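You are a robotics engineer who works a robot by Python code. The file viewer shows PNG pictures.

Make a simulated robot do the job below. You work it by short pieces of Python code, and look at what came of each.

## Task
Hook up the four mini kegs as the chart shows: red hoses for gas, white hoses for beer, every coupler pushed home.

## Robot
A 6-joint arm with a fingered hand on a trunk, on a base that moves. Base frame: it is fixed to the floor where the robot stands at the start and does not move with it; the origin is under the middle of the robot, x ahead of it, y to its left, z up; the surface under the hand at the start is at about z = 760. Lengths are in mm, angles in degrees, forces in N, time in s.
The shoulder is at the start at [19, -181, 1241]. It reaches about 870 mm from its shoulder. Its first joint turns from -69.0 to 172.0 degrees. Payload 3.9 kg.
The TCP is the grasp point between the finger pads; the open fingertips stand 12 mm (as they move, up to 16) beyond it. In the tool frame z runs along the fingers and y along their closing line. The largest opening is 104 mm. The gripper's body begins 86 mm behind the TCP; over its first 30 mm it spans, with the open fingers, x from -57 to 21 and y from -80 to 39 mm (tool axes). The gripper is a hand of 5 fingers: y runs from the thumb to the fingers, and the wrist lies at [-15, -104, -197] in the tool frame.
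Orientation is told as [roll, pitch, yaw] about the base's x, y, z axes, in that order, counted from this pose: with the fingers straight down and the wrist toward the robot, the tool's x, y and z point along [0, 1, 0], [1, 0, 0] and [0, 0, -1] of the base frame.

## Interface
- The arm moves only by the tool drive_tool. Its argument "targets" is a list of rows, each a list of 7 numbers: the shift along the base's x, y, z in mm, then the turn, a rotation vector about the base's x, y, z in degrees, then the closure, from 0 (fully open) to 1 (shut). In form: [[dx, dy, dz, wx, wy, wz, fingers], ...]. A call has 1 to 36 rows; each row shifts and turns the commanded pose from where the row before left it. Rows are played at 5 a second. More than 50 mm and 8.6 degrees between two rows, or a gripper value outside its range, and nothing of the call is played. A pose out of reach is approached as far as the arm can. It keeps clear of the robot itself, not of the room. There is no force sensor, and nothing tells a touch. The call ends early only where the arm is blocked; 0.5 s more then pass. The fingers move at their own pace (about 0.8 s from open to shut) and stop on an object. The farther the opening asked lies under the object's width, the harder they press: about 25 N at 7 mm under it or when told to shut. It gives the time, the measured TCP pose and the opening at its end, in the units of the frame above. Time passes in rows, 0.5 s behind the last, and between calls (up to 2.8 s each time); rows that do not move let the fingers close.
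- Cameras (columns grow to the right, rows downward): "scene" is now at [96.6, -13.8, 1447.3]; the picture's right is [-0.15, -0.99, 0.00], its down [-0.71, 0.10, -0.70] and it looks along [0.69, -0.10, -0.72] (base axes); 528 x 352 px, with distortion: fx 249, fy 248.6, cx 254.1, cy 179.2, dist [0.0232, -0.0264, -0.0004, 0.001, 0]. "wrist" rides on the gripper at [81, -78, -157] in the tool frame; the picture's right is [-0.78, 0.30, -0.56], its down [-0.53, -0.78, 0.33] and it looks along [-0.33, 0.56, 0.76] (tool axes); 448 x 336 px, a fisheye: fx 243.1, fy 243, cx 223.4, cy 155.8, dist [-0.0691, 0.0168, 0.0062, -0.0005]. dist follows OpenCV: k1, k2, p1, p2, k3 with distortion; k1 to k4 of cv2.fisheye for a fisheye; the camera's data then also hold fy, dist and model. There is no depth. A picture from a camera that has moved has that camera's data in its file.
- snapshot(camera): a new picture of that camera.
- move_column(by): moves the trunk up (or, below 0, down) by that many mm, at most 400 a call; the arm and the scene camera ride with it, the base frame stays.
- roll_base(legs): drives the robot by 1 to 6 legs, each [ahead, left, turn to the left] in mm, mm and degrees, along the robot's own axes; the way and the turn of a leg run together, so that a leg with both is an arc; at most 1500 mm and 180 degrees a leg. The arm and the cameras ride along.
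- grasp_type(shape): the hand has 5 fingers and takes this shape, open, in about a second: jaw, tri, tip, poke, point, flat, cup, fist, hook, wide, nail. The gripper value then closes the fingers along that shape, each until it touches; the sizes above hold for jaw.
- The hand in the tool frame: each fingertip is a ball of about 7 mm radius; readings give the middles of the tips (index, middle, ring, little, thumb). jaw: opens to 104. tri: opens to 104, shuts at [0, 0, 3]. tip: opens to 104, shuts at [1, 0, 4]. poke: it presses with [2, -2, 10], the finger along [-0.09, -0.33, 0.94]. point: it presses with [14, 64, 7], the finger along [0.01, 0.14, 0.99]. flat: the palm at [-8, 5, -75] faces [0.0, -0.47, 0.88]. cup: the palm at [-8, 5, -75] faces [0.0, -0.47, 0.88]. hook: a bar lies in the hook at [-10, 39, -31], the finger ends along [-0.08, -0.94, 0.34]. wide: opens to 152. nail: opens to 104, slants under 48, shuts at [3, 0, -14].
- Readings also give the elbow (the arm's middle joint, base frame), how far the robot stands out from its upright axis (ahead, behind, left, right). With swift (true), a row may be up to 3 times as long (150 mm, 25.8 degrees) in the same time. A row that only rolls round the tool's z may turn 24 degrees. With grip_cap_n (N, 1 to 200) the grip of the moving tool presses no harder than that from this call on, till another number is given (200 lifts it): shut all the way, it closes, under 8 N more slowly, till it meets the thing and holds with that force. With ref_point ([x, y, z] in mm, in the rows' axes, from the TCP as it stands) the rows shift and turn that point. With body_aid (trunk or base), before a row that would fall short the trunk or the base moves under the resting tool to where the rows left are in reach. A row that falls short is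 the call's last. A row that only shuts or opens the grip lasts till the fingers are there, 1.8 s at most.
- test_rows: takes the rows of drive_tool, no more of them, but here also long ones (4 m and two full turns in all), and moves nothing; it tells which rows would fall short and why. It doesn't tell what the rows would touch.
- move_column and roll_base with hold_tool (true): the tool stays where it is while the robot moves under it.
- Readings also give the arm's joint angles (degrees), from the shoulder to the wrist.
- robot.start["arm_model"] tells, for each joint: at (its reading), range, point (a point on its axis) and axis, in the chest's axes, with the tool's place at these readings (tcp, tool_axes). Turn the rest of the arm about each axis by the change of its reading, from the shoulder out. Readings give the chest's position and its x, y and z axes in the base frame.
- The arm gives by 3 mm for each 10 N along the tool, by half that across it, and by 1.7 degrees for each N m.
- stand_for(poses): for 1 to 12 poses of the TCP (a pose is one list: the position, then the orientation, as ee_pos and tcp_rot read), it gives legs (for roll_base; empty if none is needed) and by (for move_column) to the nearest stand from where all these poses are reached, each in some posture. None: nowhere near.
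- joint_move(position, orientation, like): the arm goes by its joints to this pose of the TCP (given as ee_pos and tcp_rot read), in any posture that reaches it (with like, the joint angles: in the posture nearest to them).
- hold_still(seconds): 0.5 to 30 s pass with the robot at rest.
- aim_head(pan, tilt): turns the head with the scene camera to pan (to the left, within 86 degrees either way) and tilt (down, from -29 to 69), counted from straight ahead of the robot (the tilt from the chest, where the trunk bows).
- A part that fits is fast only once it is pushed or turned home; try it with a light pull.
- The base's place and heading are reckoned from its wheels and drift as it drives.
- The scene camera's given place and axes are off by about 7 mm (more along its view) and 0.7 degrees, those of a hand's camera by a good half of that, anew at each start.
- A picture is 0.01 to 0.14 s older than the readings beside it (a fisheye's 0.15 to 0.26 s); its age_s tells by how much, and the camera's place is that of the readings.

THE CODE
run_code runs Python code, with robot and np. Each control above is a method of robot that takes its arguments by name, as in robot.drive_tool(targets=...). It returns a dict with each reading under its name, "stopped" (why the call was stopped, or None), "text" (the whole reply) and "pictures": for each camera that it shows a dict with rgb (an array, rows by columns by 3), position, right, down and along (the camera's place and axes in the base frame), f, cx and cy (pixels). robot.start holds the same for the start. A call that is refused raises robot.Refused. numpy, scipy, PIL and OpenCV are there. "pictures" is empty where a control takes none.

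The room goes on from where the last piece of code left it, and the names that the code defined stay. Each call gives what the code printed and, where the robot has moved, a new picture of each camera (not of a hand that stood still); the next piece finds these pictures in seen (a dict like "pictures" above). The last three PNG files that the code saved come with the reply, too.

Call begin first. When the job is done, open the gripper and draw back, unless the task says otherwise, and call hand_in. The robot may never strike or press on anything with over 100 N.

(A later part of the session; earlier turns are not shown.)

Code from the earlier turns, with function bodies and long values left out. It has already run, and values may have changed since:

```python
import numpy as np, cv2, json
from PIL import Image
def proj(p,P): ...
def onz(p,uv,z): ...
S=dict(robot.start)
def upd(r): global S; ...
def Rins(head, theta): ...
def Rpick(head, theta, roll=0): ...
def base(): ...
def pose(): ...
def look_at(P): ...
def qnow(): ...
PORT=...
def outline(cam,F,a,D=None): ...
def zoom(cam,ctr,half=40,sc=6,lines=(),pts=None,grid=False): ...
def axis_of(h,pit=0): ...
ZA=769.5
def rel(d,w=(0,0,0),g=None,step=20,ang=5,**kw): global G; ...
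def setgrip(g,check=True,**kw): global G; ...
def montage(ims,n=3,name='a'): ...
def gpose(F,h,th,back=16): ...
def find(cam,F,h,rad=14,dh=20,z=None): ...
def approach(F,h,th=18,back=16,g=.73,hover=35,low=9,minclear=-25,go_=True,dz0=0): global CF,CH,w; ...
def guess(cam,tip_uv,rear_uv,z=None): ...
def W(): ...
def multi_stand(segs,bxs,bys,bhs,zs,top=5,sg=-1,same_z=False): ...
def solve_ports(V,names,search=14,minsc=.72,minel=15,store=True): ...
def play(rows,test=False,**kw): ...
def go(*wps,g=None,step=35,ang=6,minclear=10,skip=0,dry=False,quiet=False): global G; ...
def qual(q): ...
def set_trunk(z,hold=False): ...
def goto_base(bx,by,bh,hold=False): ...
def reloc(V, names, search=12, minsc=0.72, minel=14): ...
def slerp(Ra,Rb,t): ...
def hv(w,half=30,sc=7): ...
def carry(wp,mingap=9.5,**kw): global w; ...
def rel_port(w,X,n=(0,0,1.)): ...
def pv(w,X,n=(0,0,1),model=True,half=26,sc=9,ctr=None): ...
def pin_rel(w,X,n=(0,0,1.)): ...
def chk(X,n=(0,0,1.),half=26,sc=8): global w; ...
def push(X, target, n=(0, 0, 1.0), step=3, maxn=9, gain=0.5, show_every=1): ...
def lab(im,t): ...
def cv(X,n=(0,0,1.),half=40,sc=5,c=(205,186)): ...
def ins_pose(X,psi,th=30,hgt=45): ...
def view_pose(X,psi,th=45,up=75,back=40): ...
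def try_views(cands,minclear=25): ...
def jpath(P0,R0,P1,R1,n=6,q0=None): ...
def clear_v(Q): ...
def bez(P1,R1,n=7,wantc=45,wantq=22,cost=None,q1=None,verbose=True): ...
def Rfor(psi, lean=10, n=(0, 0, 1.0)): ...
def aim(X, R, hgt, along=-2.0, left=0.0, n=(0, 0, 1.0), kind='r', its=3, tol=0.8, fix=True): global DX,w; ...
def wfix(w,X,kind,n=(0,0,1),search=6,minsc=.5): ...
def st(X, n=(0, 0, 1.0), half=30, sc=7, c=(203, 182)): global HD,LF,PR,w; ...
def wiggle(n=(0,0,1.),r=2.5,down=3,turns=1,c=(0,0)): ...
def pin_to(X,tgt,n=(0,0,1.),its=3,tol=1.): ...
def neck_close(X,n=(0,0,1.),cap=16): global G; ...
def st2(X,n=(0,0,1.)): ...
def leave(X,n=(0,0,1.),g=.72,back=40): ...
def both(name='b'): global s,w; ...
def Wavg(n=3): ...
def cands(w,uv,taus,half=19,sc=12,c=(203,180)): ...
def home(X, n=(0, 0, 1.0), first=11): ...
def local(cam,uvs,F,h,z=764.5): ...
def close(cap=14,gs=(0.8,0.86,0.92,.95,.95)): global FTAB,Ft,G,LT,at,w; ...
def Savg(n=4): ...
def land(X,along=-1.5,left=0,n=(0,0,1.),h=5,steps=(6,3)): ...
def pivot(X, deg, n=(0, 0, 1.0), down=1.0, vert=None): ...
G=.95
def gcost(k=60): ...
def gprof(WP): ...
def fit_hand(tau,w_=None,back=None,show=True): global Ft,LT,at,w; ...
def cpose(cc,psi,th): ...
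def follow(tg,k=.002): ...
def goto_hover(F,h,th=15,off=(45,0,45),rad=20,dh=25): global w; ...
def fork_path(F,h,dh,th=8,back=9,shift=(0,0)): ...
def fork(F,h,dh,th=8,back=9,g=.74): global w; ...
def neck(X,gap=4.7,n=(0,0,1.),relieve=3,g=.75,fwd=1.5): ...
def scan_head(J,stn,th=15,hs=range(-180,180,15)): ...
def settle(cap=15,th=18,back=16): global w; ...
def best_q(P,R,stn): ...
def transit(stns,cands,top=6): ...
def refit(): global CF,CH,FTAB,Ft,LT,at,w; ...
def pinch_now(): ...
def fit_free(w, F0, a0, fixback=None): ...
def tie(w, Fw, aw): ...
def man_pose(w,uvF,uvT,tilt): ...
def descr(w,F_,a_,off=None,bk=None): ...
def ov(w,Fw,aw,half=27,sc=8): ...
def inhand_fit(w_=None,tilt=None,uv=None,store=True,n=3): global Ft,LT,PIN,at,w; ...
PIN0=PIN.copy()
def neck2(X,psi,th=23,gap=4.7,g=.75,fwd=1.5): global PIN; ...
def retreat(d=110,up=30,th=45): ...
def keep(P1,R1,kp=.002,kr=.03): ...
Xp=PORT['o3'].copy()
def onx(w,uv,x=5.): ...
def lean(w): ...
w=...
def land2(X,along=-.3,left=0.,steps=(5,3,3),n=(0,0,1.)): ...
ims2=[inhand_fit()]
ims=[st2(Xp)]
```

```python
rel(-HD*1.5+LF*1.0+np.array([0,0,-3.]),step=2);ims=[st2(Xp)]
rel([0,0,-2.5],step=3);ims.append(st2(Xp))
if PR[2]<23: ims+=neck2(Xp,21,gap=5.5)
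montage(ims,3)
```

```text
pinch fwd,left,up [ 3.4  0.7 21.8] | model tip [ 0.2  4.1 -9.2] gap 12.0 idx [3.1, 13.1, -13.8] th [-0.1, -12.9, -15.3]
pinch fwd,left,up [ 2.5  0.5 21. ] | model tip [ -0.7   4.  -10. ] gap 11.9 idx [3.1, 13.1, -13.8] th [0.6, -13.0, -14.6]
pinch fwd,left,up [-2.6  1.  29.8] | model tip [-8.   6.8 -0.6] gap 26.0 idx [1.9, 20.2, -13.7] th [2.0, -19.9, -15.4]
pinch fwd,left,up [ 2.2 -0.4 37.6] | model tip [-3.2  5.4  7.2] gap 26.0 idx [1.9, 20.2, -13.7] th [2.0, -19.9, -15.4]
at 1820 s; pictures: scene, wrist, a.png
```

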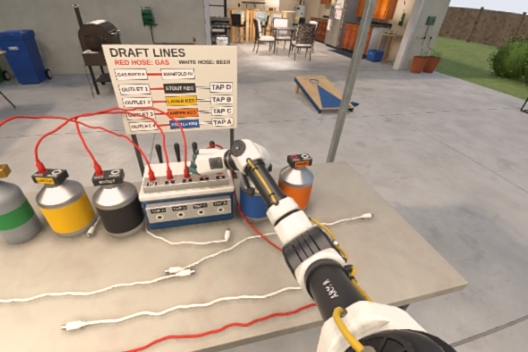

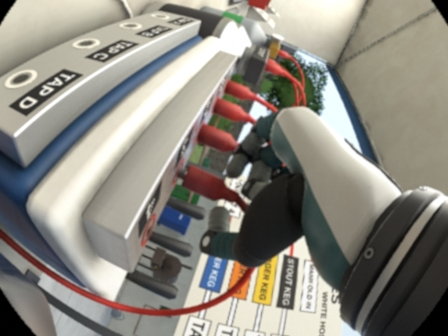

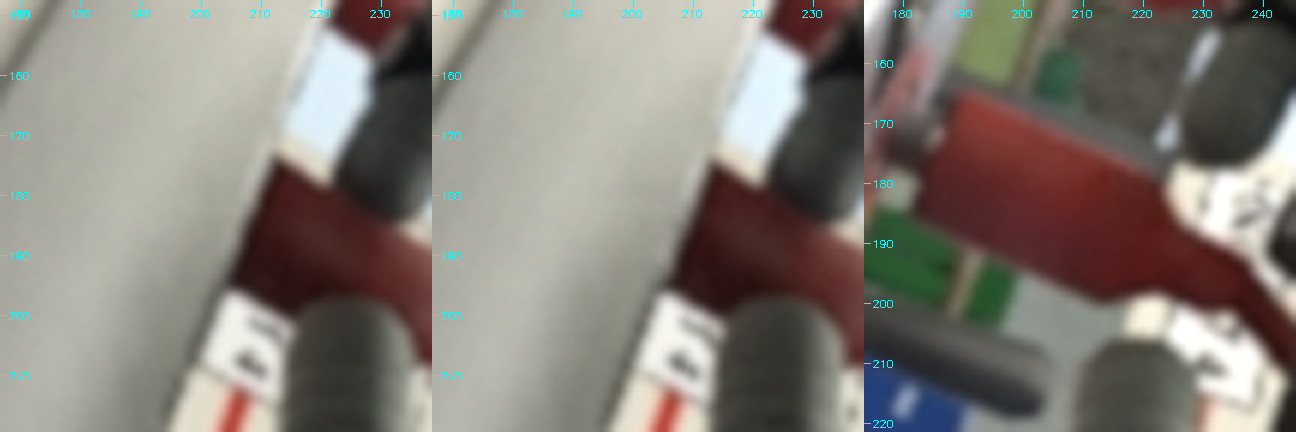

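```python
ims=[neck_close(Xp,cap=13)]
if 6.5<S['finger_gap']<12: ims+=home(Xp,first=12)
montage(ims,4)
```

```text
pinch fwd,left,up [ 2.1 -0.6 37.9] | model tip [-3.4  5.3  7.6] gap 11.2 idx [3.2, 12.0, -14.2] th [1.6, -13.2, -15.2]
pinch fwd,left,up [ 1.2 -0.8 33.7] | model tip [-4.   5.1  3.3] gap 11.4 idx [3.2, 12.0, -14.2] th [-0.4, -13.3, -15.6]
pinch fwd,left,up [ 0.8 -0.6 30.1] | model tip [-4.4  5.2 -0.3] gap 11.5 idx [4.7, 11.7, -13.7] th [1.6, -12.8, -16.3]
at 1827 s; pictures: scene, wrist, a.png
```

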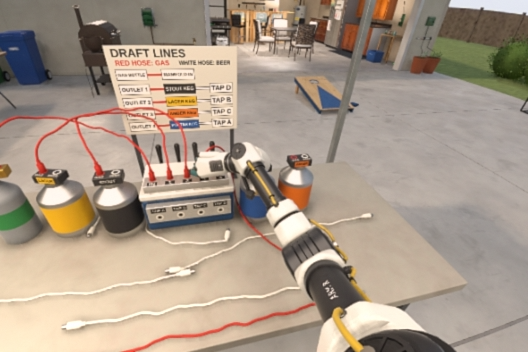

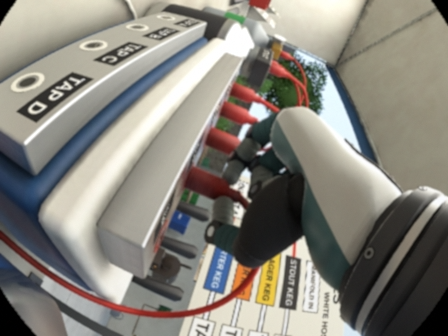

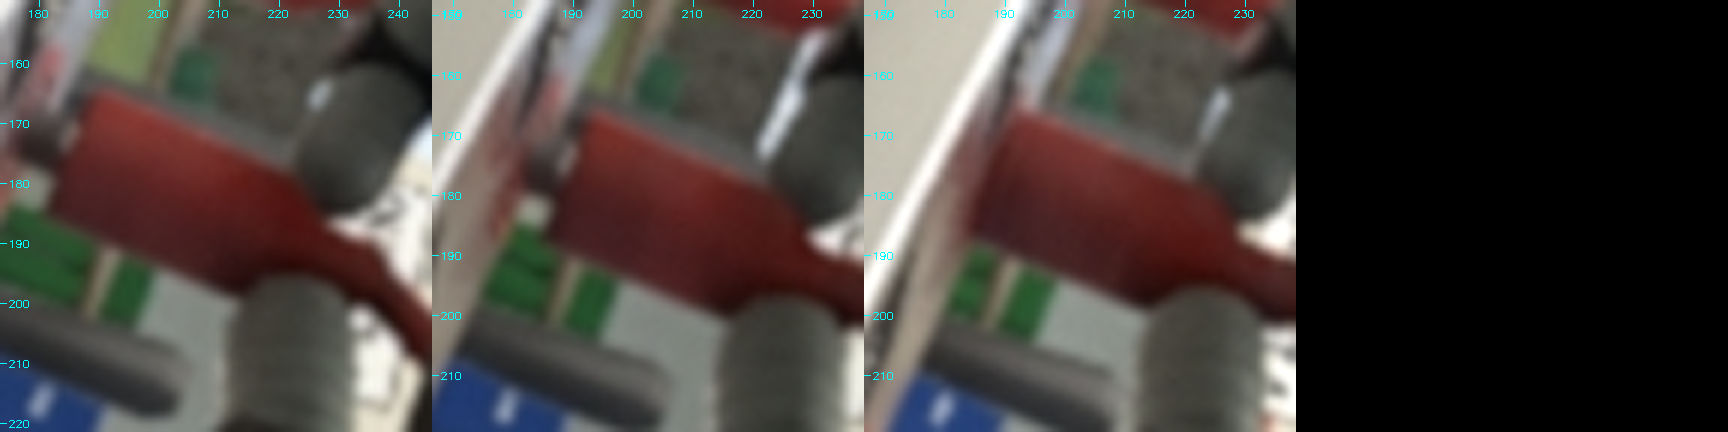

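```python
rel([0,0,-1.5],step=2);ims=[st2(Xp)];ims.append(leave(Xp));montage(ims,2,'b')
P,R=pose();go((P+[-40,0,10],Rins(15,30)),(P+[-110,40,40],Rins(0,45)),quiet=True)
s=Savg(3);SS=s
Image.fromarray(cv2.resize(s['rgb'],None,fx=3,fy=3,interpolation=cv2.INTER_CUBIC)).save('a.png'); print(qnow().round())
```

```text
pinch fwd,left,up [ 0.8 -0.6 30.1] | model tip [-4.4  5.2 -0.3] gap 11.5 idx [4.7, 11.7, -13.7] th [1.6, -12.8, -16.3]
[ 32.  30.   0. 110.  33. -81. -54.]
at 1834 s; pictures: scene, wrist, b.png, a.png
```

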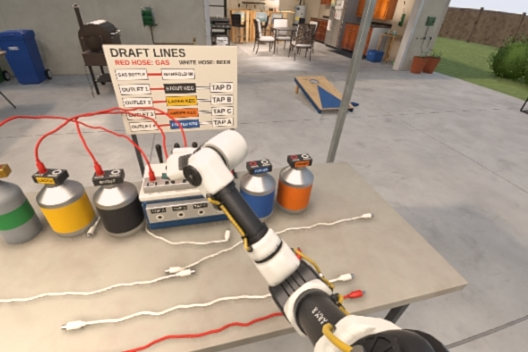

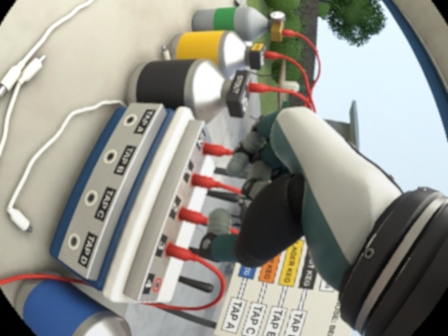

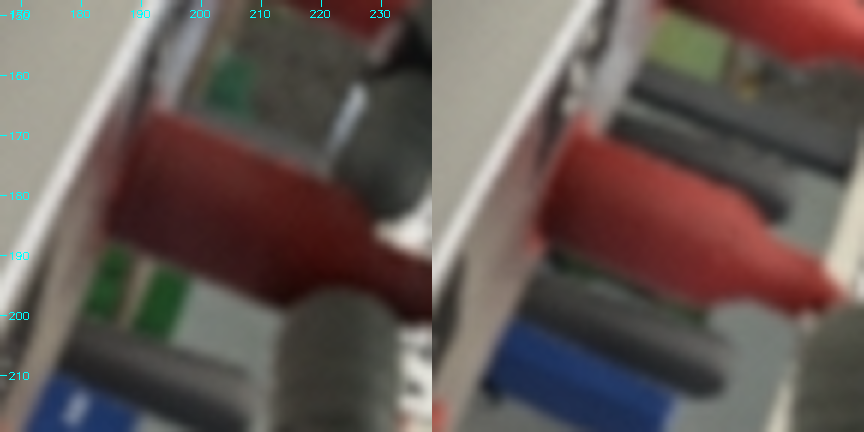

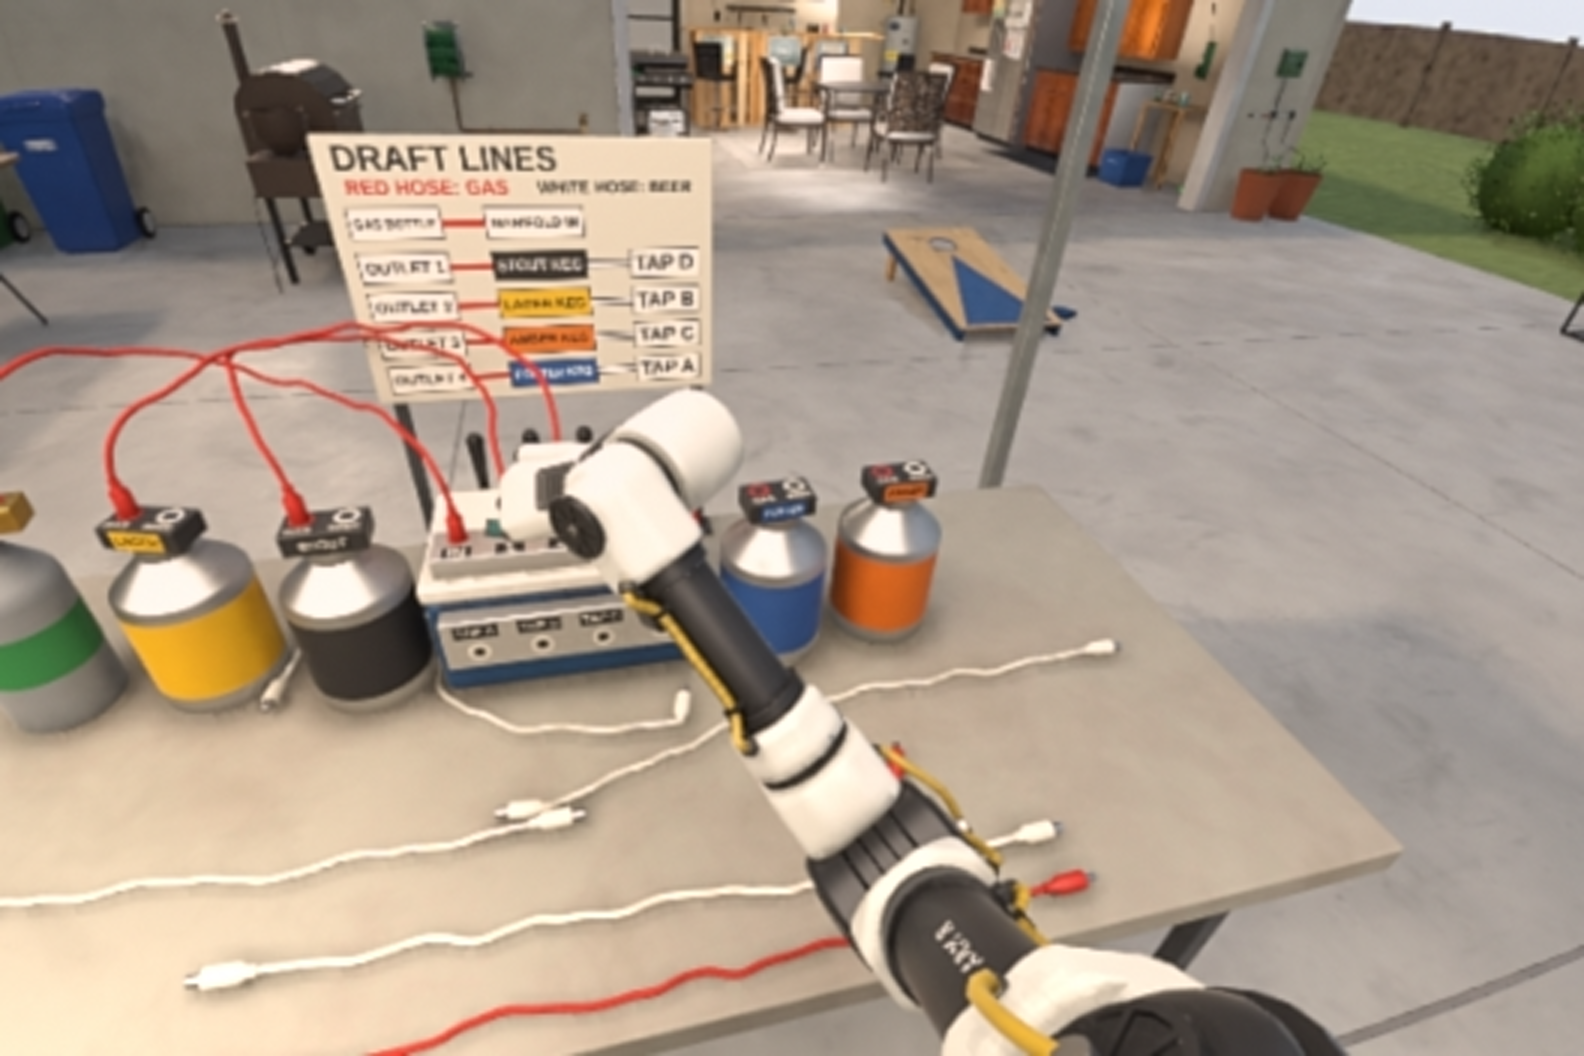

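```python
Fg=onz(SS,[(297,254)],ZA)[0];print(Fg)
set_trunk(1300,hold=True)
b=tuple(base())+(S['chest position'][2],)
o=[]
for hh in range(-180,180,20):
    R=Rpick(hh,10);r=best_q(Fg-R@np.array([50,0,110.]),R,b);o.append((hh,round(r[0])))
print(o)
```

```text
[ 655.50863828 -647.77809899  769.5       ]
trunk 1298.0 None []
[(-180, -99), (-160, -99), (-140, -99), (-120, -99), (-100, -99), (-80, -99), (-60, -99), (-40, -99), (-20, -99), (0, 7), (20, 26), (40, -99), (60, -99), (80, -99), (100, -99), (120, -3), (140, 17), (160, 6)]
at 1836 s; pictures: scene, wrist
```

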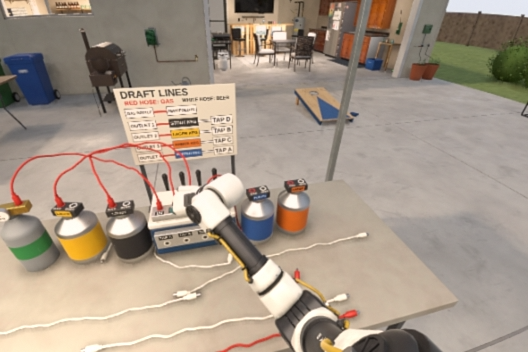

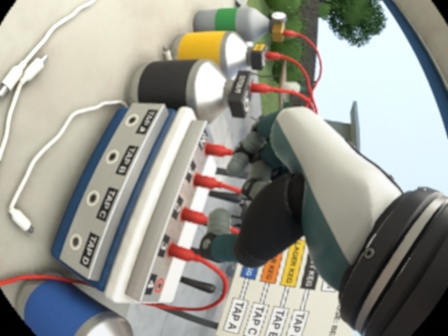

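```python
R=Rpick(150,-25);P1=np.array([640,-230,1050.])
WP=bez(P1,R,n=4,wantc=60);go(*WP,quiet=True)
goto_base(70,-740,38)
look_at((720,-620,850));s=Savg(3);SS=s
Image.fromarray(cv2.resize(s['rgb'],None,fx=3,fy=3,interpolation=cv2.INTER_CUBIC)).save('a.png');print(pose()[0])
```

```text
bez clear 124.0 qual 20.0
   [ 721. -305. 1032.] x [-0.76  0.11 -0.65] z [ 0.64 -0.06 -0.76] [26, 17, 0, 103, 19, -74, -52] 132.0 [45.]
   [ 700. -281. 1036.] x [-0.79  0.22 -0.58] z [ 0.56 -0.12 -0.82] [29, 9, 0, 103, 8, -80, -46] 146.0 [37.]
   [ 673. -257. 1042.] x [-0.8   0.34 -0.5 ] z [ 0.47 -0.17 -0.87] [32, 1, 0, 101, -3, -85, -39] 165.0 [29.]
   [ 640. -230. 1050.] x [-0.78  0.45 -0.42] z [ 0.37 -0.21 -0.91] [35, -8, 0, 99, -14, -90, -33] 189.0 [20.]
base [75.3, -739.0, 37.9] None []
[ 674.  -566.9 1051.4]
at 1844 s; pictures: scene, wrist, a.png
```

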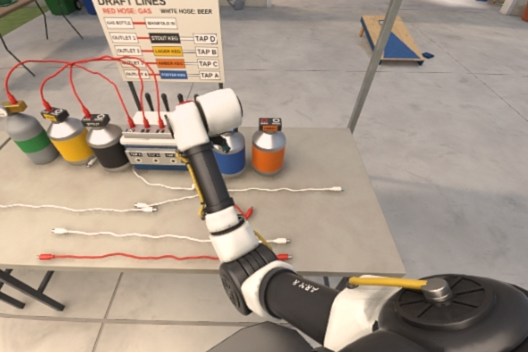

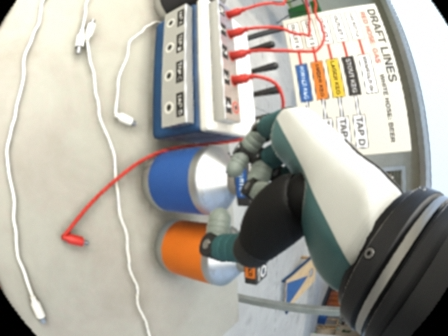

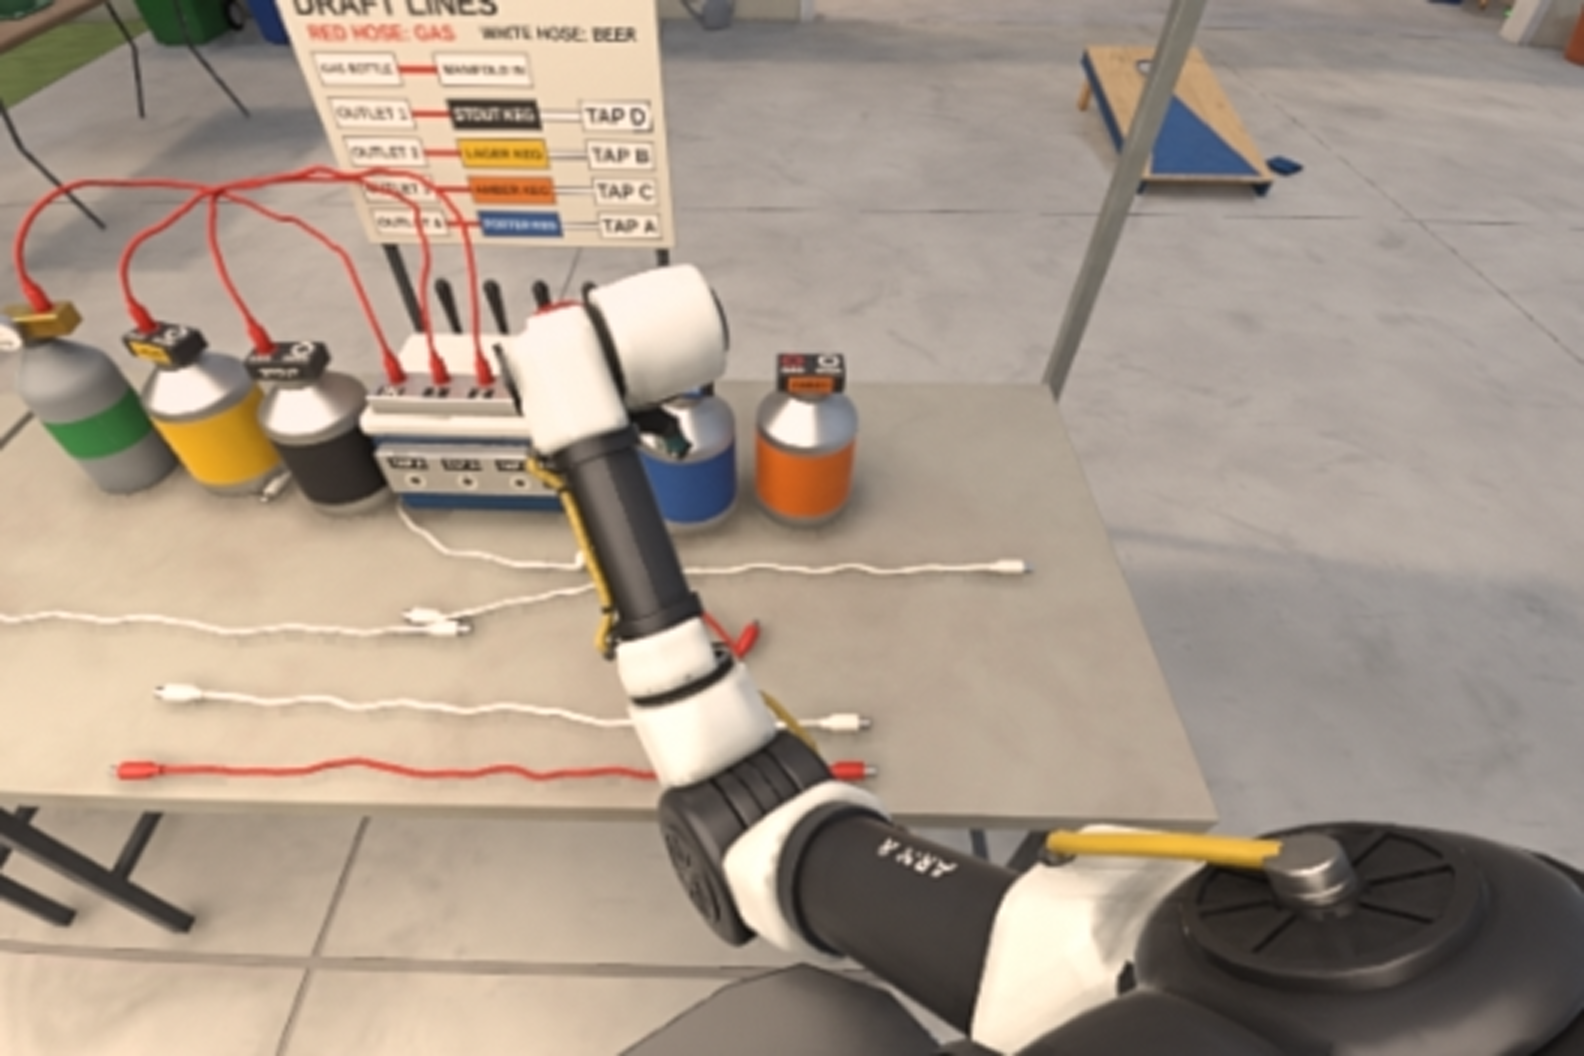

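```python
w=W();F,h=guess(w,(88,242),(62,237));print(F,h)
b=tuple(base())
for z in (1220,1280,1338): print(z,scan_head(F-axis_of(h)*38,b+(z,),15))
```

```text
[ 672.5906197  -658.00542106  769.5       ] -12.733831483554567
1220 [(-180, 26), (-165, 16), (-150, 8), (0, 13), (15, 19), (30, 19), (45, 14), (60, 9), (75, 10), (90, 16), (105, 27), (120, 38), (135, 43), (150, 41), (165, 35)]
1280 [(-180, 32), (-165, 23), (0, 13), (15, 20), (30, 20), (45, 14), (60, 9), (75, 9), (90, 15), (105, 25), (120, 36), (135, 41), (150, 44), (165, 41)]
1338 [(-180, 18), (30, 15), (45, 18), (60, 12), (75, 11), (90, 16), (105, 24), (120, 35), (135, 39), (150, 42), (165, 35)]
at 1845 s; pictures: scene, wrist
```

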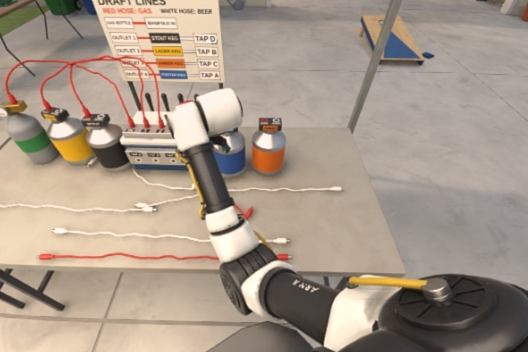

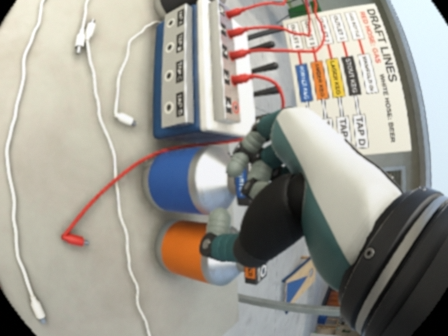

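```python
set_trunk(1270,hold=True)
R=Rpick(150,5);WP=bez(F-axis_of(h)*20-R@np.array([55,0,55.]),R,n=5,wantc=60);go(*WP,quiet=True)
w=W();F,h,rms,wm=find(w,F,h,22,25);print(F,h,rms,wm)
montage([zoom(w,proj(w,F)[0],70,6,outline(w,F,axis_of(h)),None,True)],1)
```

```text
trunk 1272.2 None []
bez clear 56.0 qual 20.0
   [ 688. -585. 1003.] x [-0.82  0.46 -0.35] z [ 0.3  -0.19 -0.94] [34, 0, 0, 99, -2, -92, -30] 131.0 [28.]
   [ 697. -604.  951.] x [-0.86  0.45 -0.26] z [ 0.22 -0.15 -0.97] [30, 7, 0, 96, 9, -88, -28] 97.0 [32.]
   [ 700. -625.  903.] x [-0.88  0.44 -0.15] z [ 0.12 -0.1  -0.99] [27, 13, 0, 92, 21, -83, -26] 83.0 [37.]
   [ 701. -651.  858.] x [-0.89  0.46 -0.03] z [ 0.02 -0.04 -1.  ] [23, 19, 0, 87, 32, -77, -26] 74.0 [43.]
   [ 705. -683.  820.] x [-0.86  0.5   0.09] z [-0.08  0.04 -1.  ] [21, 25, 0, 81, 44, -70, -26] 56.0 [50.]
[ 673.84973441 -657.73308241  769.5       ] -14.21425800180909 0.3922304671103397 1.0
at 1850 s; pictures: scene, wrist, a.png
```

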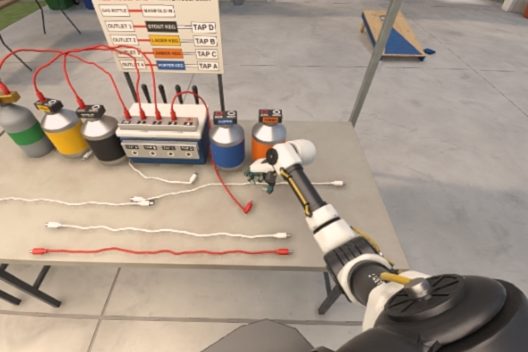

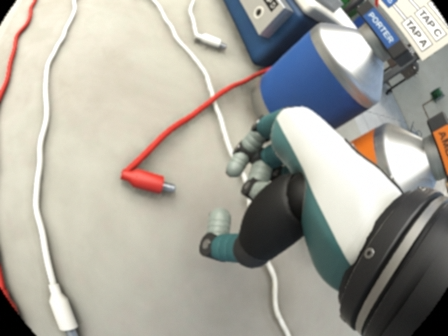

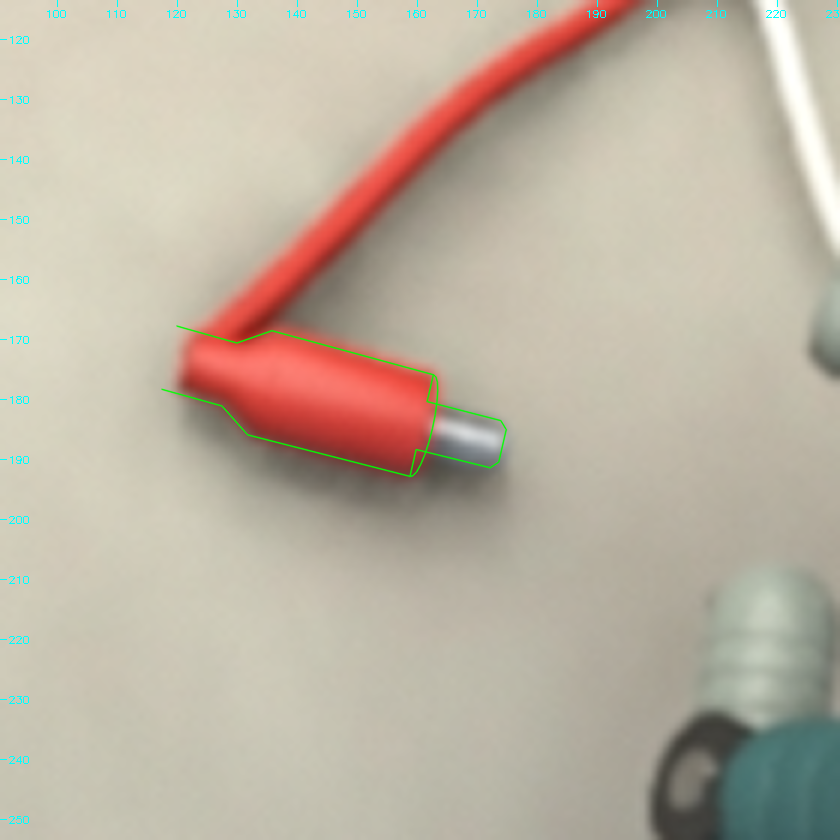

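```python
hp=onz(w,[(126,170),(150,147),(170,130)],764.5);J=F-axis_of(h)*38;print(hp.round(1),J.round(1));d=hp[1]-hp[0];hh=np.degrees(np.arctan2(d[1],d[0]));print('hose heading',hh)
POKE=np.array([2.6,.3,3.4])
def shape(s):
    global G
    upd(robot.grasp_type(shape=s));G=0.
def sweep(J,a0,a1,R,r0=43,r1=35,zc=770.5,up=40,g=None):
    pts=[J[:2]+axis_of(a)[:2]*r for a,r in zip(np.linspace(a0,a1,int(abs(a1-a0)/12)+2),np.linspace(r0,r1,int(abs(a1-a0)/12)+2))]
    P=lambda p,z:np.r_[p,z]-R@POKE
    go((P(pts[0],zc+35),R),minclear=-15,quiet=True,step=25);w=W()
    rel(P(pts[0],zc+12)-w['P'],step=12);w=W();rel(P(pts[0],zc)-w['P'],step=6);w=W();print('   tip at',(w['P']+w['R']@POKE).round(1),'want',pts[0].round(1),S['fingertips'][0])
    play([list(np.r_[b-a,0])+[0,0,0,G] for a,b in zip(pts[:-1],pts[1:])])
    bk=pts[-2]-pts[-1];rel(np.r_[bk/np.linalg.norm(bk)*5,0]);rel([0,0,up],step=15)
shape('poke');print(S['fingertips'],S['finger_gap'])
R=Rpick(150,0)
sweep(J,h+33,h+27-70,R)
go((J+[0,0,0]-R@np.array([65,0,50.]),R),quiet=True);w=W()
F,h,rms,wm=find(w,J+axis_of(h-70)*38,h-70,22,30);print(F,h,rms,wm)
montage([zoom(w,proj(w,F)[0],70,6,outline(w,F,axis_of(h)),None,True)],1)
```

```text
[[ 641.1 -642.5  764.5]
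 [ 666.8 -617.3  764.5]
 [ 690.2 -595.9  764.5]] [ 637.  -648.4  769.5]
hose heading 44.43585931152917
[[2.4, 3.2, 4.7], [-8.9, -3.3, -41.2], [-24.8, -6.4, -52.3], [-38.0, -8.6, -56.1], [11.6, -0.6, -37.4]] 0.0
   tip at [ 678.  -634.2  771. ] want [ 677.7 -634.6] [2.9, -0.2, 3.1]
[ 640.89197655 -685.57835467  769.5       ] -82.94173890449356 0.2680507164550492 1.0
at 1860 s; pictures: scene, wrist, a.png
```

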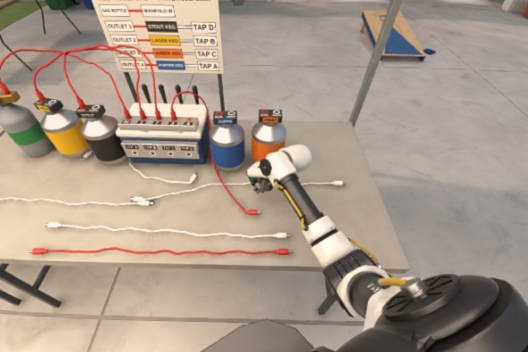

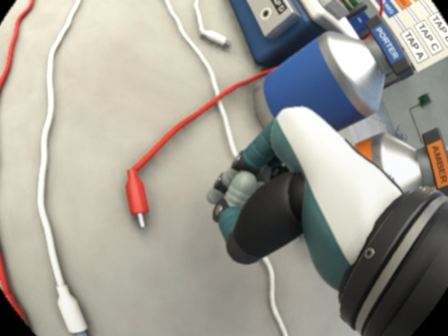

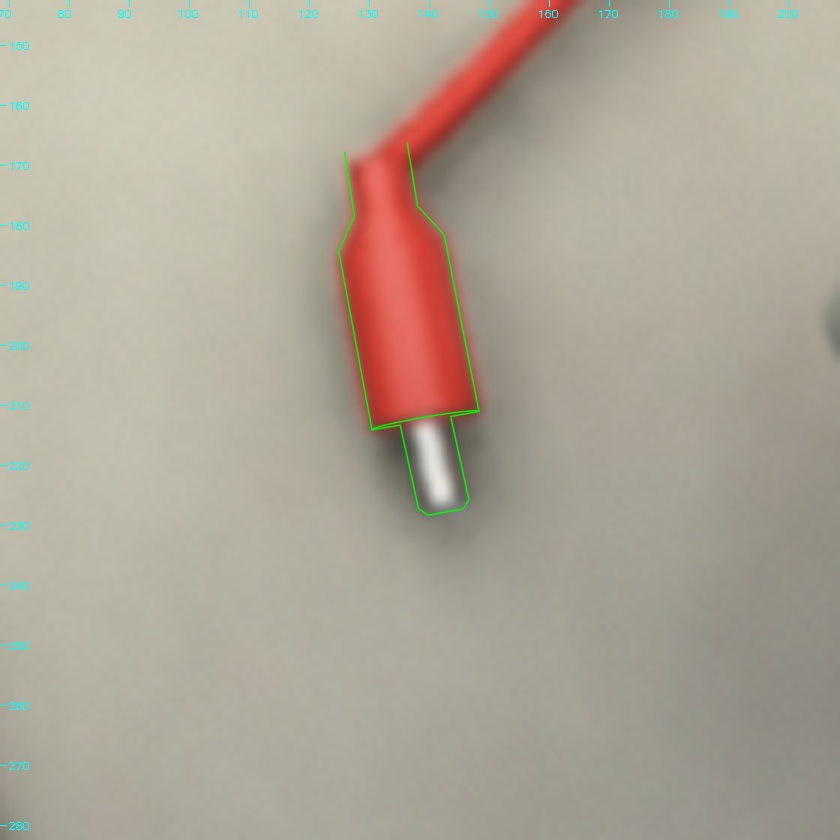

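```python
J=F-axis_of(h)*38
sweep(J,h+42,-140+27,R,r0=37,r1=35)
go((J+[0,0,0]-R@np.array([55,0,50.]),R),quiet=True);w=W()
F,h,rms,wm=find(w,J+axis_of(-138)*38,-138,22,30);print(F,h,rms,wm)
montage([zoom(w,proj(w,F)[0]+[20,-10],70,6,outline(w,F,axis_of(h)),None,True)],1)
Pg,Rg=gpose(F,h,17,16);XA=PORT['amberG']
segs=[[(F-Rg@np.array([45,0,45.]),Rg),(Pg+[0,0,50],Rg),(Pg,Rg)],[cpose(XA+[-20,0,100],10,15),cpose(XA+[0,0,25],10,8),cpose(XA+[0,0,25],10,28)]]
r=multi_stand(segs,range(60,261,40),range(-900,-659,40),range(35,71,5),(1220,1280,1340),top=8)
```

```text
tip at [ 664.1 -671.5  770.7] want [ 664.2 -672.1] [2.9, -0.2, 3.1]
[ 608.14117398 -670.29832376  769.5       ] -138.70034823561298 0.20644636621680848 1.0
24 (220, -900, 60) [(24, 1340, [31, 14, 0, 53, 51, -93, -75]), (28, 1220, [4, 55, 0, 119, 5, -46, -28])]
23 (220, -900, 55) [(23, 1340, [37, 8, 0, 43, 46, -92, -80]), (32, 1220, [17, 35, 0, 117, 11, -54, -55])]
21 (220, -860, 55) [(21, 1340, [28, 12, 0, 57, 50, -96, -76]), (27, 1220, [5, 53, 0, 121, 10, -45, -35])]
19 (220, -860, 50) [(19, 1340, [34, 7, 0, 48, 44, -95, -80]), (30, 1220, [18, 34, 0, 119, 16, -54, -59])]
19 (180, -820, 50) [(19, 1340, [37, 12, 0, 42, 47, -96, -86]), (24, 1220, [12, 50, 0, 115, 22, -42, -49])]
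18 (140, -900, 60) [(18, 1280, [45, 20, 0, 40, 53, -98, -80]), (20, 1220, [13, 54, 0, 104, 17, -38, -42])]
18 (180, -900, 60) [(18, 1280, [34, 19, 0, 60, 56, -100, -70]), (24, 1220, [7, 56, 0, 112, 10, -41, -33])]
18 (220, -820, 50) [(18, 1340, [27, 10, 0, 60, 48, -99, -78]), (26, 1220, [6, 51, 0, 122, 15, -45, -42])]
at 1869 s; pictures: scene, wrist, a.png
```

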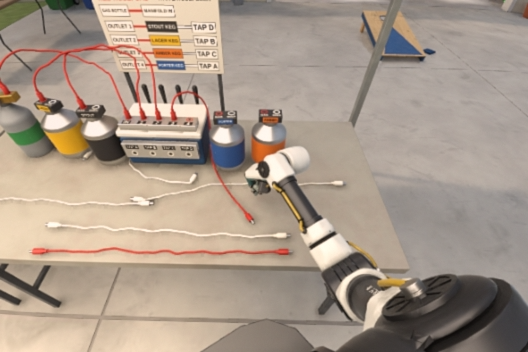

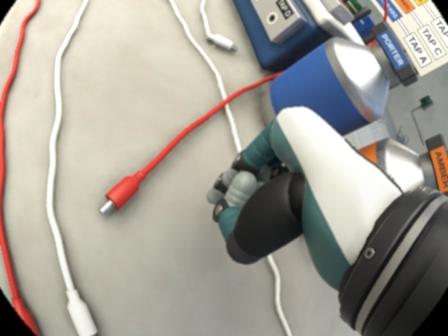

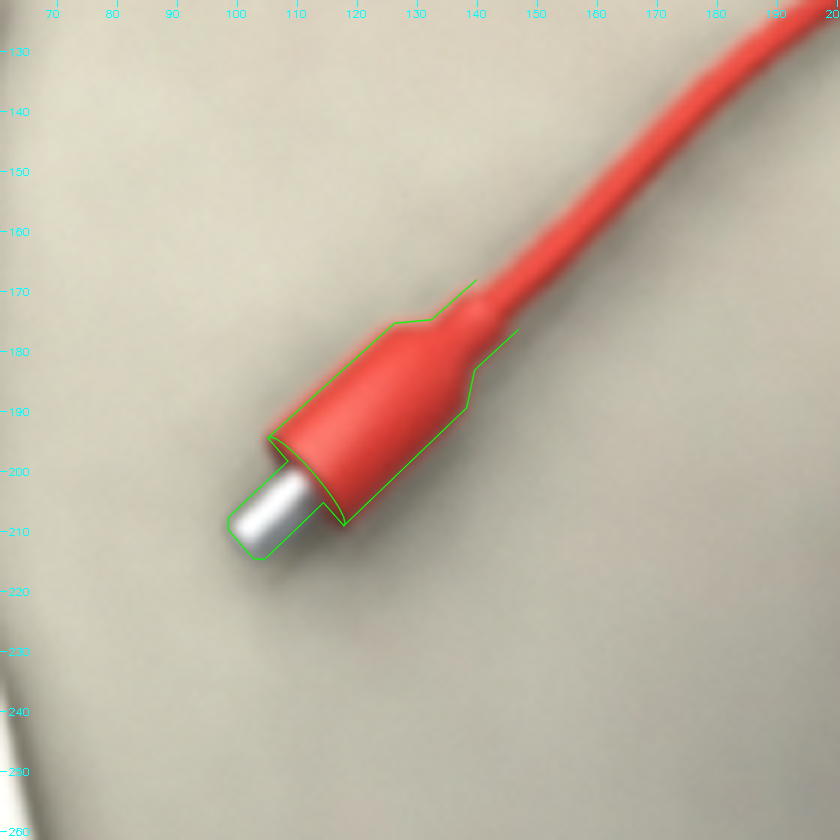

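```python
rel([0,0,60],step=30);shape('nail');setgrip(.74)
WP=bez(np.array([640,-660,1050.]),Rpick(155,-25),n=4,wantc=60,verbose=False);go(*WP,quiet=True)
goto_base(215,-880,54);set_trunk(1280);print(pose()[0])
WP=bez(*view_pose(PORT['porterB'],15,45,80,50),n=4,wantc=60,verbose=False);go(*WP,quiet=True);V=[W()]
V+=try_views([view_pose(PORT['amberG'],25,45,80,40),view_pose(PORT['amberG'],0,45,75,40),view_pose(PORT['amberB'],-15,45,80,40)])
kr=['porterG','porterB','amberG','amberB']
p0=PORT['amberG'].copy();x=reloc(V,kr,search=18);x=reloc(V,kr,search=5);pts=solve_ports(V,kr,search=4,store=False);print(PORT['amberG']-p0)
montage([v['rgb'] for v in V],4)
```

```text
bez clear 100.0 qual 15.0
base [212.3, -876.0, 53.6] None []
trunk 1281.5 None []
[ 736.3 -647.5 1058.4]
bez clear 71.0 qual 15.0
reloc [ 4.    7.37 -0.08  0.55] n 14 rms 0.37 ['amberB', 'amberG', 'porterB', 'porterG']
reloc [ 0.01 -0.   -0.01  0.02] n 14 rms 0.37 ['amberB', 'amberG', 'porterB', 'porterG']
porterG [ 874.6 -518.6  985.6] moved [ 1.2  0.9 -0.9] n 3 rms 0.16
porterB [ 881.1 -561.3  987.1] moved [-1.4 -1.4  1. ] n 4 rms 0.32
amberG [ 906.7 -670.2  987.1] moved [-1.  -0.5  0.7] n 4 rms 0.36
amberB [ 912.3 -711.6  986.7] moved [0.1 0.3 0.1] n 3 rms 0.31
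[ 4.54948782  7.50374199 -0.08528077]
at 1891 s; pictures: scene, wrist, a.png
```

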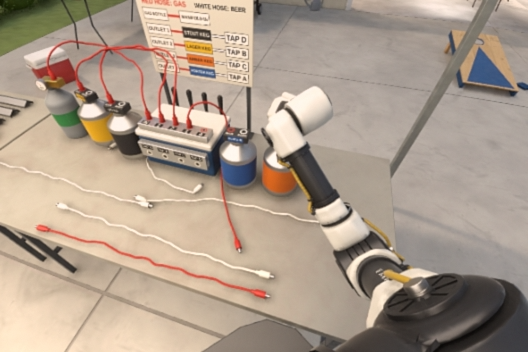

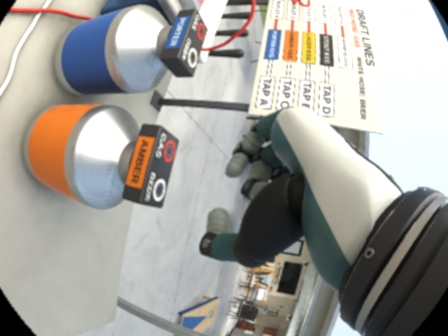

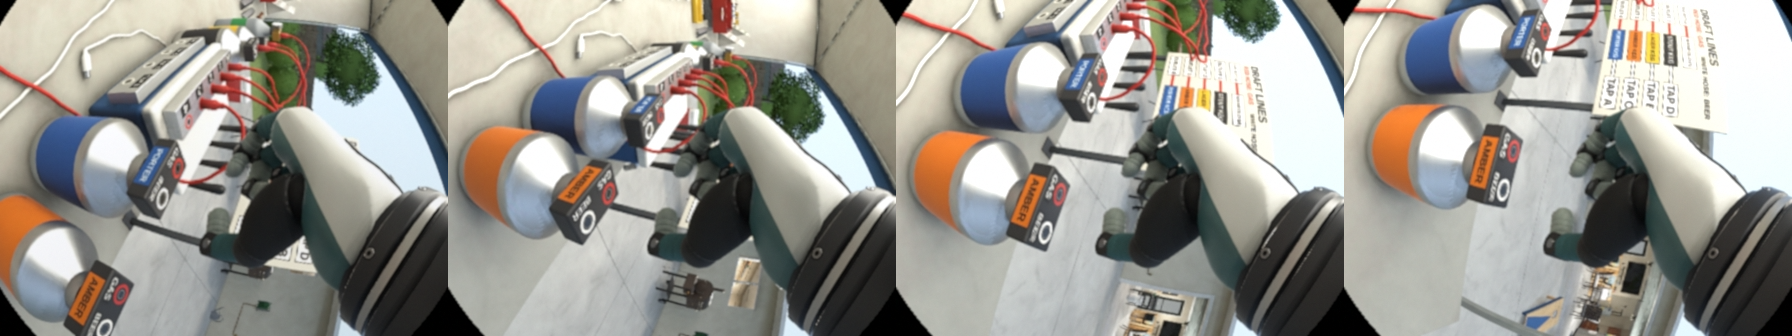

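```python
for k in kr: PORT[k]=(PORT[k]+2*pts[k])/3
rel([-60,20,0],step=30);set_trunk(1338);PIN=PIN0.copy()
F=F+[4,7,0]
F,h,im=goto_hover(F,h,17,rad=20,dh=15);print(qnow().round())
ims,ok=approach(F,h,18,16,g=.74,hover=30);print(ok)
if ok: close(17);ims.append(refit())
montage([im]+ims,3)
```

```text
trunk 1337.7 None []
bez clear 30.0 qual 24.0
  hover fit [ 607.3 -668.8  769.5] -139.0 0.26 1.0
[ 35.  10.   0.  48.  47. -94. -79.]
go 3 {'ok': True, 'margin': 18, 'clear': (29, 'table', 2), 'dq': 5, 'q': [24, 10, 0, 62, 48, -97, -74]}
  fit [ 606.9 -669.5  769.5] -138.3 0.15 0.73 [ 616.2 -659.   784.4]
  fit [ 606.9 -668.9  769.5] -135.8 0.37 0.64 [ 616.7 -659.9  762.4]
  down [ 607.  -670.8  769.5] -137.7 0.17 rest [ 0.1 -1.4 -0.1] [ 0.1 -0.2 -2.1]
True
  closed [18.9  1.6 -9.4] [0.949 0.045 0.312] 0.18 L 31.3 [[2.2, 13.8, -14.7], [2.4, -13.4, -15.9]] 14.0
  refit [18.9  1.4 -9.3] [0.949 0.031 0.313] 0.2 L 31.3 14.0
at 1906 s; pictures: scene, wrist, a.png
```

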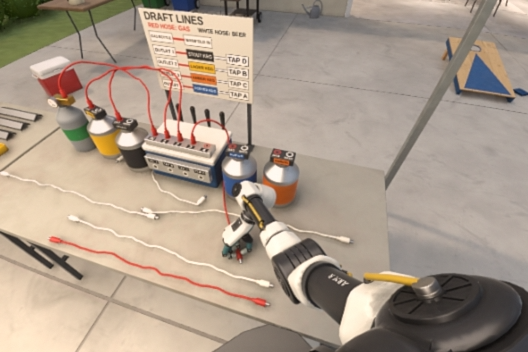

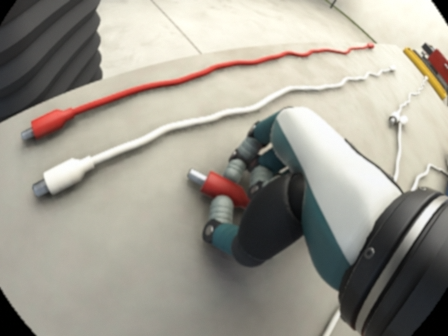

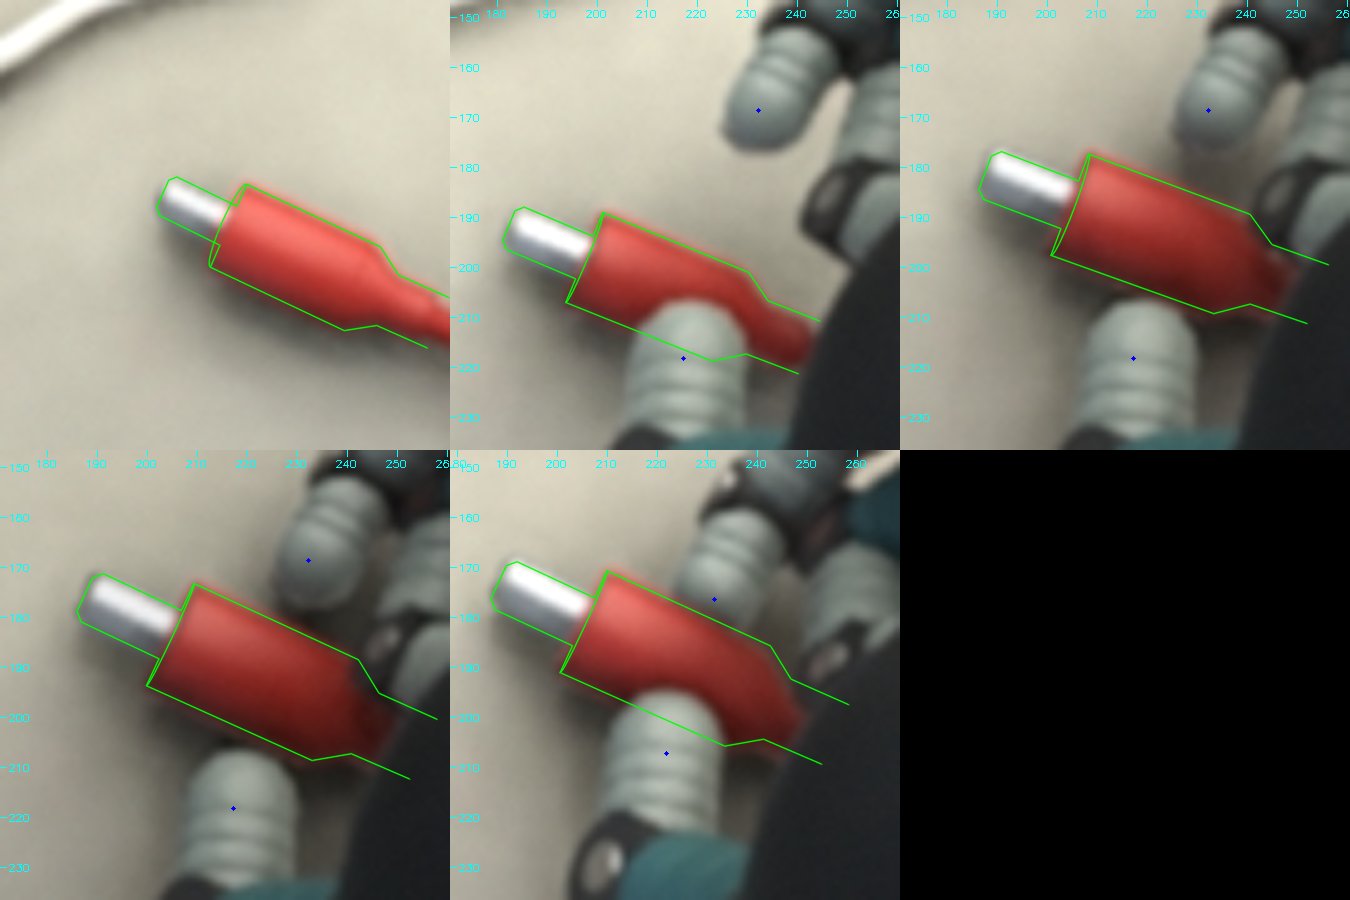

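```python
P,R=pose();rel([0,0,20],step=8)
go((P+[-5,-5,75],Rpick(h,8)),step=14,ang=4,quiet=True,minclear=-20);w=W();print(S['finger_gap'],qnow().round())
Xp=PORT['amberG'].copy();look_at((800,-560,1020))
b=tuple(base())
for z in (1280,1338):
  for cd in [((c),psi,8) for c in [(650,-700,1160),(700,-700,1180),(750,-700,1200),(800,-700,1180),(850,-690,1120),(906,-670,1020)] for psi in (5,20)]:
    r=best_q(*cpose(*cd),b+(z,));print(z,cd,round(r[0]),None if r[1] is None else r[1].round())
```

```text
13.2 [ 13.  12.   0.  88.  50. -98. -68.]
1280 ((650, -700, 1160), 5, 8) -99 None
1280 ((650, -700, 1160), 20, 8) -99 None
1280 ((700, -700, 1180), 5, 8) -99 None
1280 ((700, -700, 1180), 20, 8) -1 [-28.  90.   0. 143. -29. -53.  21.]
1280 ((750, -700, 1200), 5, 8) 8 [ 15.   9.   0. 141.  -8. -73. -73.]
1280 ((750, -700, 1200), 20, 8) 9 [-10.  67.   0. 140.  -4. -45. -16.]
1280 ((800, -700, 1180), 5, 8) 16 [ 10.  26.   0. 133.  -4. -62. -57.]
1280 ((800, -700, 1180), 20, 8) -99 None
1280 ((850, -690, 1120), 5, 8) 30 [  7.  29.   0. 119.  -6. -46. -52.]
1280 ((850, -690, 1120), 20, 8) 29 [ -2.  48.   0. 119.  10. -29. -46.]
1280 ((906, -670, 1020), 5, 8) 24 [  9.  24.   0.  96. -11. -24. -51.]
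1280 ((906, -670, 1020), 20, 8) 19 [  6.  35.   0. 100.  29. -19. -79.]
1338 ((650, -700, 1160), 5, 8) -99 None
1338 ((650, -700, 1160), 20, 8) -33 [-58. 124.   0. 140. -43. -84.  55.]
1338 ((700, -700, 1180), 5, 8) -26 [ -1. -12.   0. 142. -15. -56. -88.]
1338 ((700, -700, 1180), 20, 8) -17 [-46. 107.   0. 135. -44. -63.  48.]
1338 ((750, -700, 1200), 5, 8) 12 [  4.   8.   0. 137. -11. -59. -70.]
1338 ((750, -700, 1200), 20, 8) 11 [ -8.  40.   0. 138.   3. -44. -48.]
1338 ((800, -700, 1180), 5, 8) 21 [  2.  22.   0. 128.  -9. -50. -56.]
1338 ((800, -700, 1180), 20, 8) 22 [ -9.  47.   0. 127.   2. -33. -40.]
1338 ((850, -690, 1120), 5, 8) 35 [  2.  24.   0. 112. -12. -35. -50.]
1338 ((850, -690, 1120), 20, 8) 24 [ -3.  39.   0. 113.  12. -24. -57.]
1338 ((906, -670, 1020), 5, 8) 12 [  8.  21.   0.  83. -27. -12. -37.]
1338 ((906, -670, 1020), 20, 8) 14 [  6.  31.   0.  92.  40. -14. -95.]
at 1911 s; pictures: scene, wrist
```

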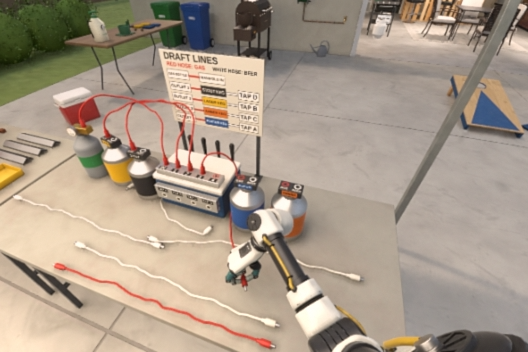

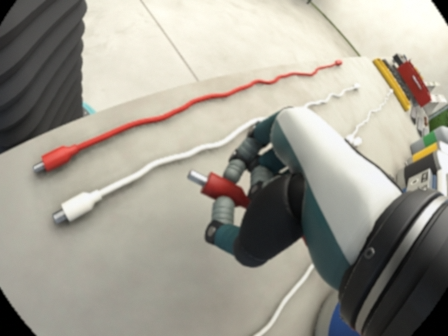

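```python
P0=pose()[0];P1,R1=cpose((795,-720,1180),14,12);q1=best_q(P1,R1,b+(S['chest position'][2],))[1];print(q1.round())
fo=follow(np.array([P0,[630,-675,960],[690,-700,1090],P1]),k=.003);gc=gcost(10)
WP=bez(P1,R1,n=8,cost=lambda p,r:fo(p,r)+gc(p,r),q1=q1,wantq=18)
```

```text
[-11.  50.   0. 130.  -3. -41. -30.]
bez clear 70.0 qual 17.0
   [ 608. -664.  830.] x [-0.79 -0.56 -0.23] z [ 0.15  0.17 -0.97] [-2, 12, 0, 105, 45, -77, -73] 73.0 [40.]
   [ 615. -664.  867.] x [-0.77 -0.38 -0.51] z [ 0.39  0.35 -0.85] [-13, 11, 0, 117, 39, -58, -75] 106.0 [32.]
   [ 633. -671.  922.] x [-0.7  -0.16 -0.7 ] z [ 0.59  0.43 -0.68] [-21, 10, 0, 125, 32, -42, -74] 157.0 [24.]
   [ 654. -683.  980.] x [-0.59  0.02 -0.81] z [ 0.73  0.45 -0.52] [-25, 10, 0, 130, 24, -30, -70] 185.0 [19.]
   [ 675. -690. 1031.] x [-0.48  0.12 -0.87] z [ 0.8   0.46 -0.38] [-25, 13, 0, 132, 15, -22, -64] 192.0 [17.]
   [ 699. -690. 1072.] x [-0.39  0.13 -0.91] z [ 0.84  0.46 -0.3 ] [-23, 20, 0, 132, 8, -21, -55] 181.0 [17.]
   [ 740. -690. 1111.] x [-0.31  0.05 -0.95] z [ 0.87  0.41 -0.26] [-18, 32, 0, 131, 1, -27, -44] 171.0 [18.]
   [ 809. -710. 1179.] x [-0.2  -0.05 -0.98] z [ 0.95  0.24 -0.21] [-11, 50, 0, 130, -3, -41, -30] 196.0 [19.]
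at 1911 s; pictures: none, as the robot has not moved
```

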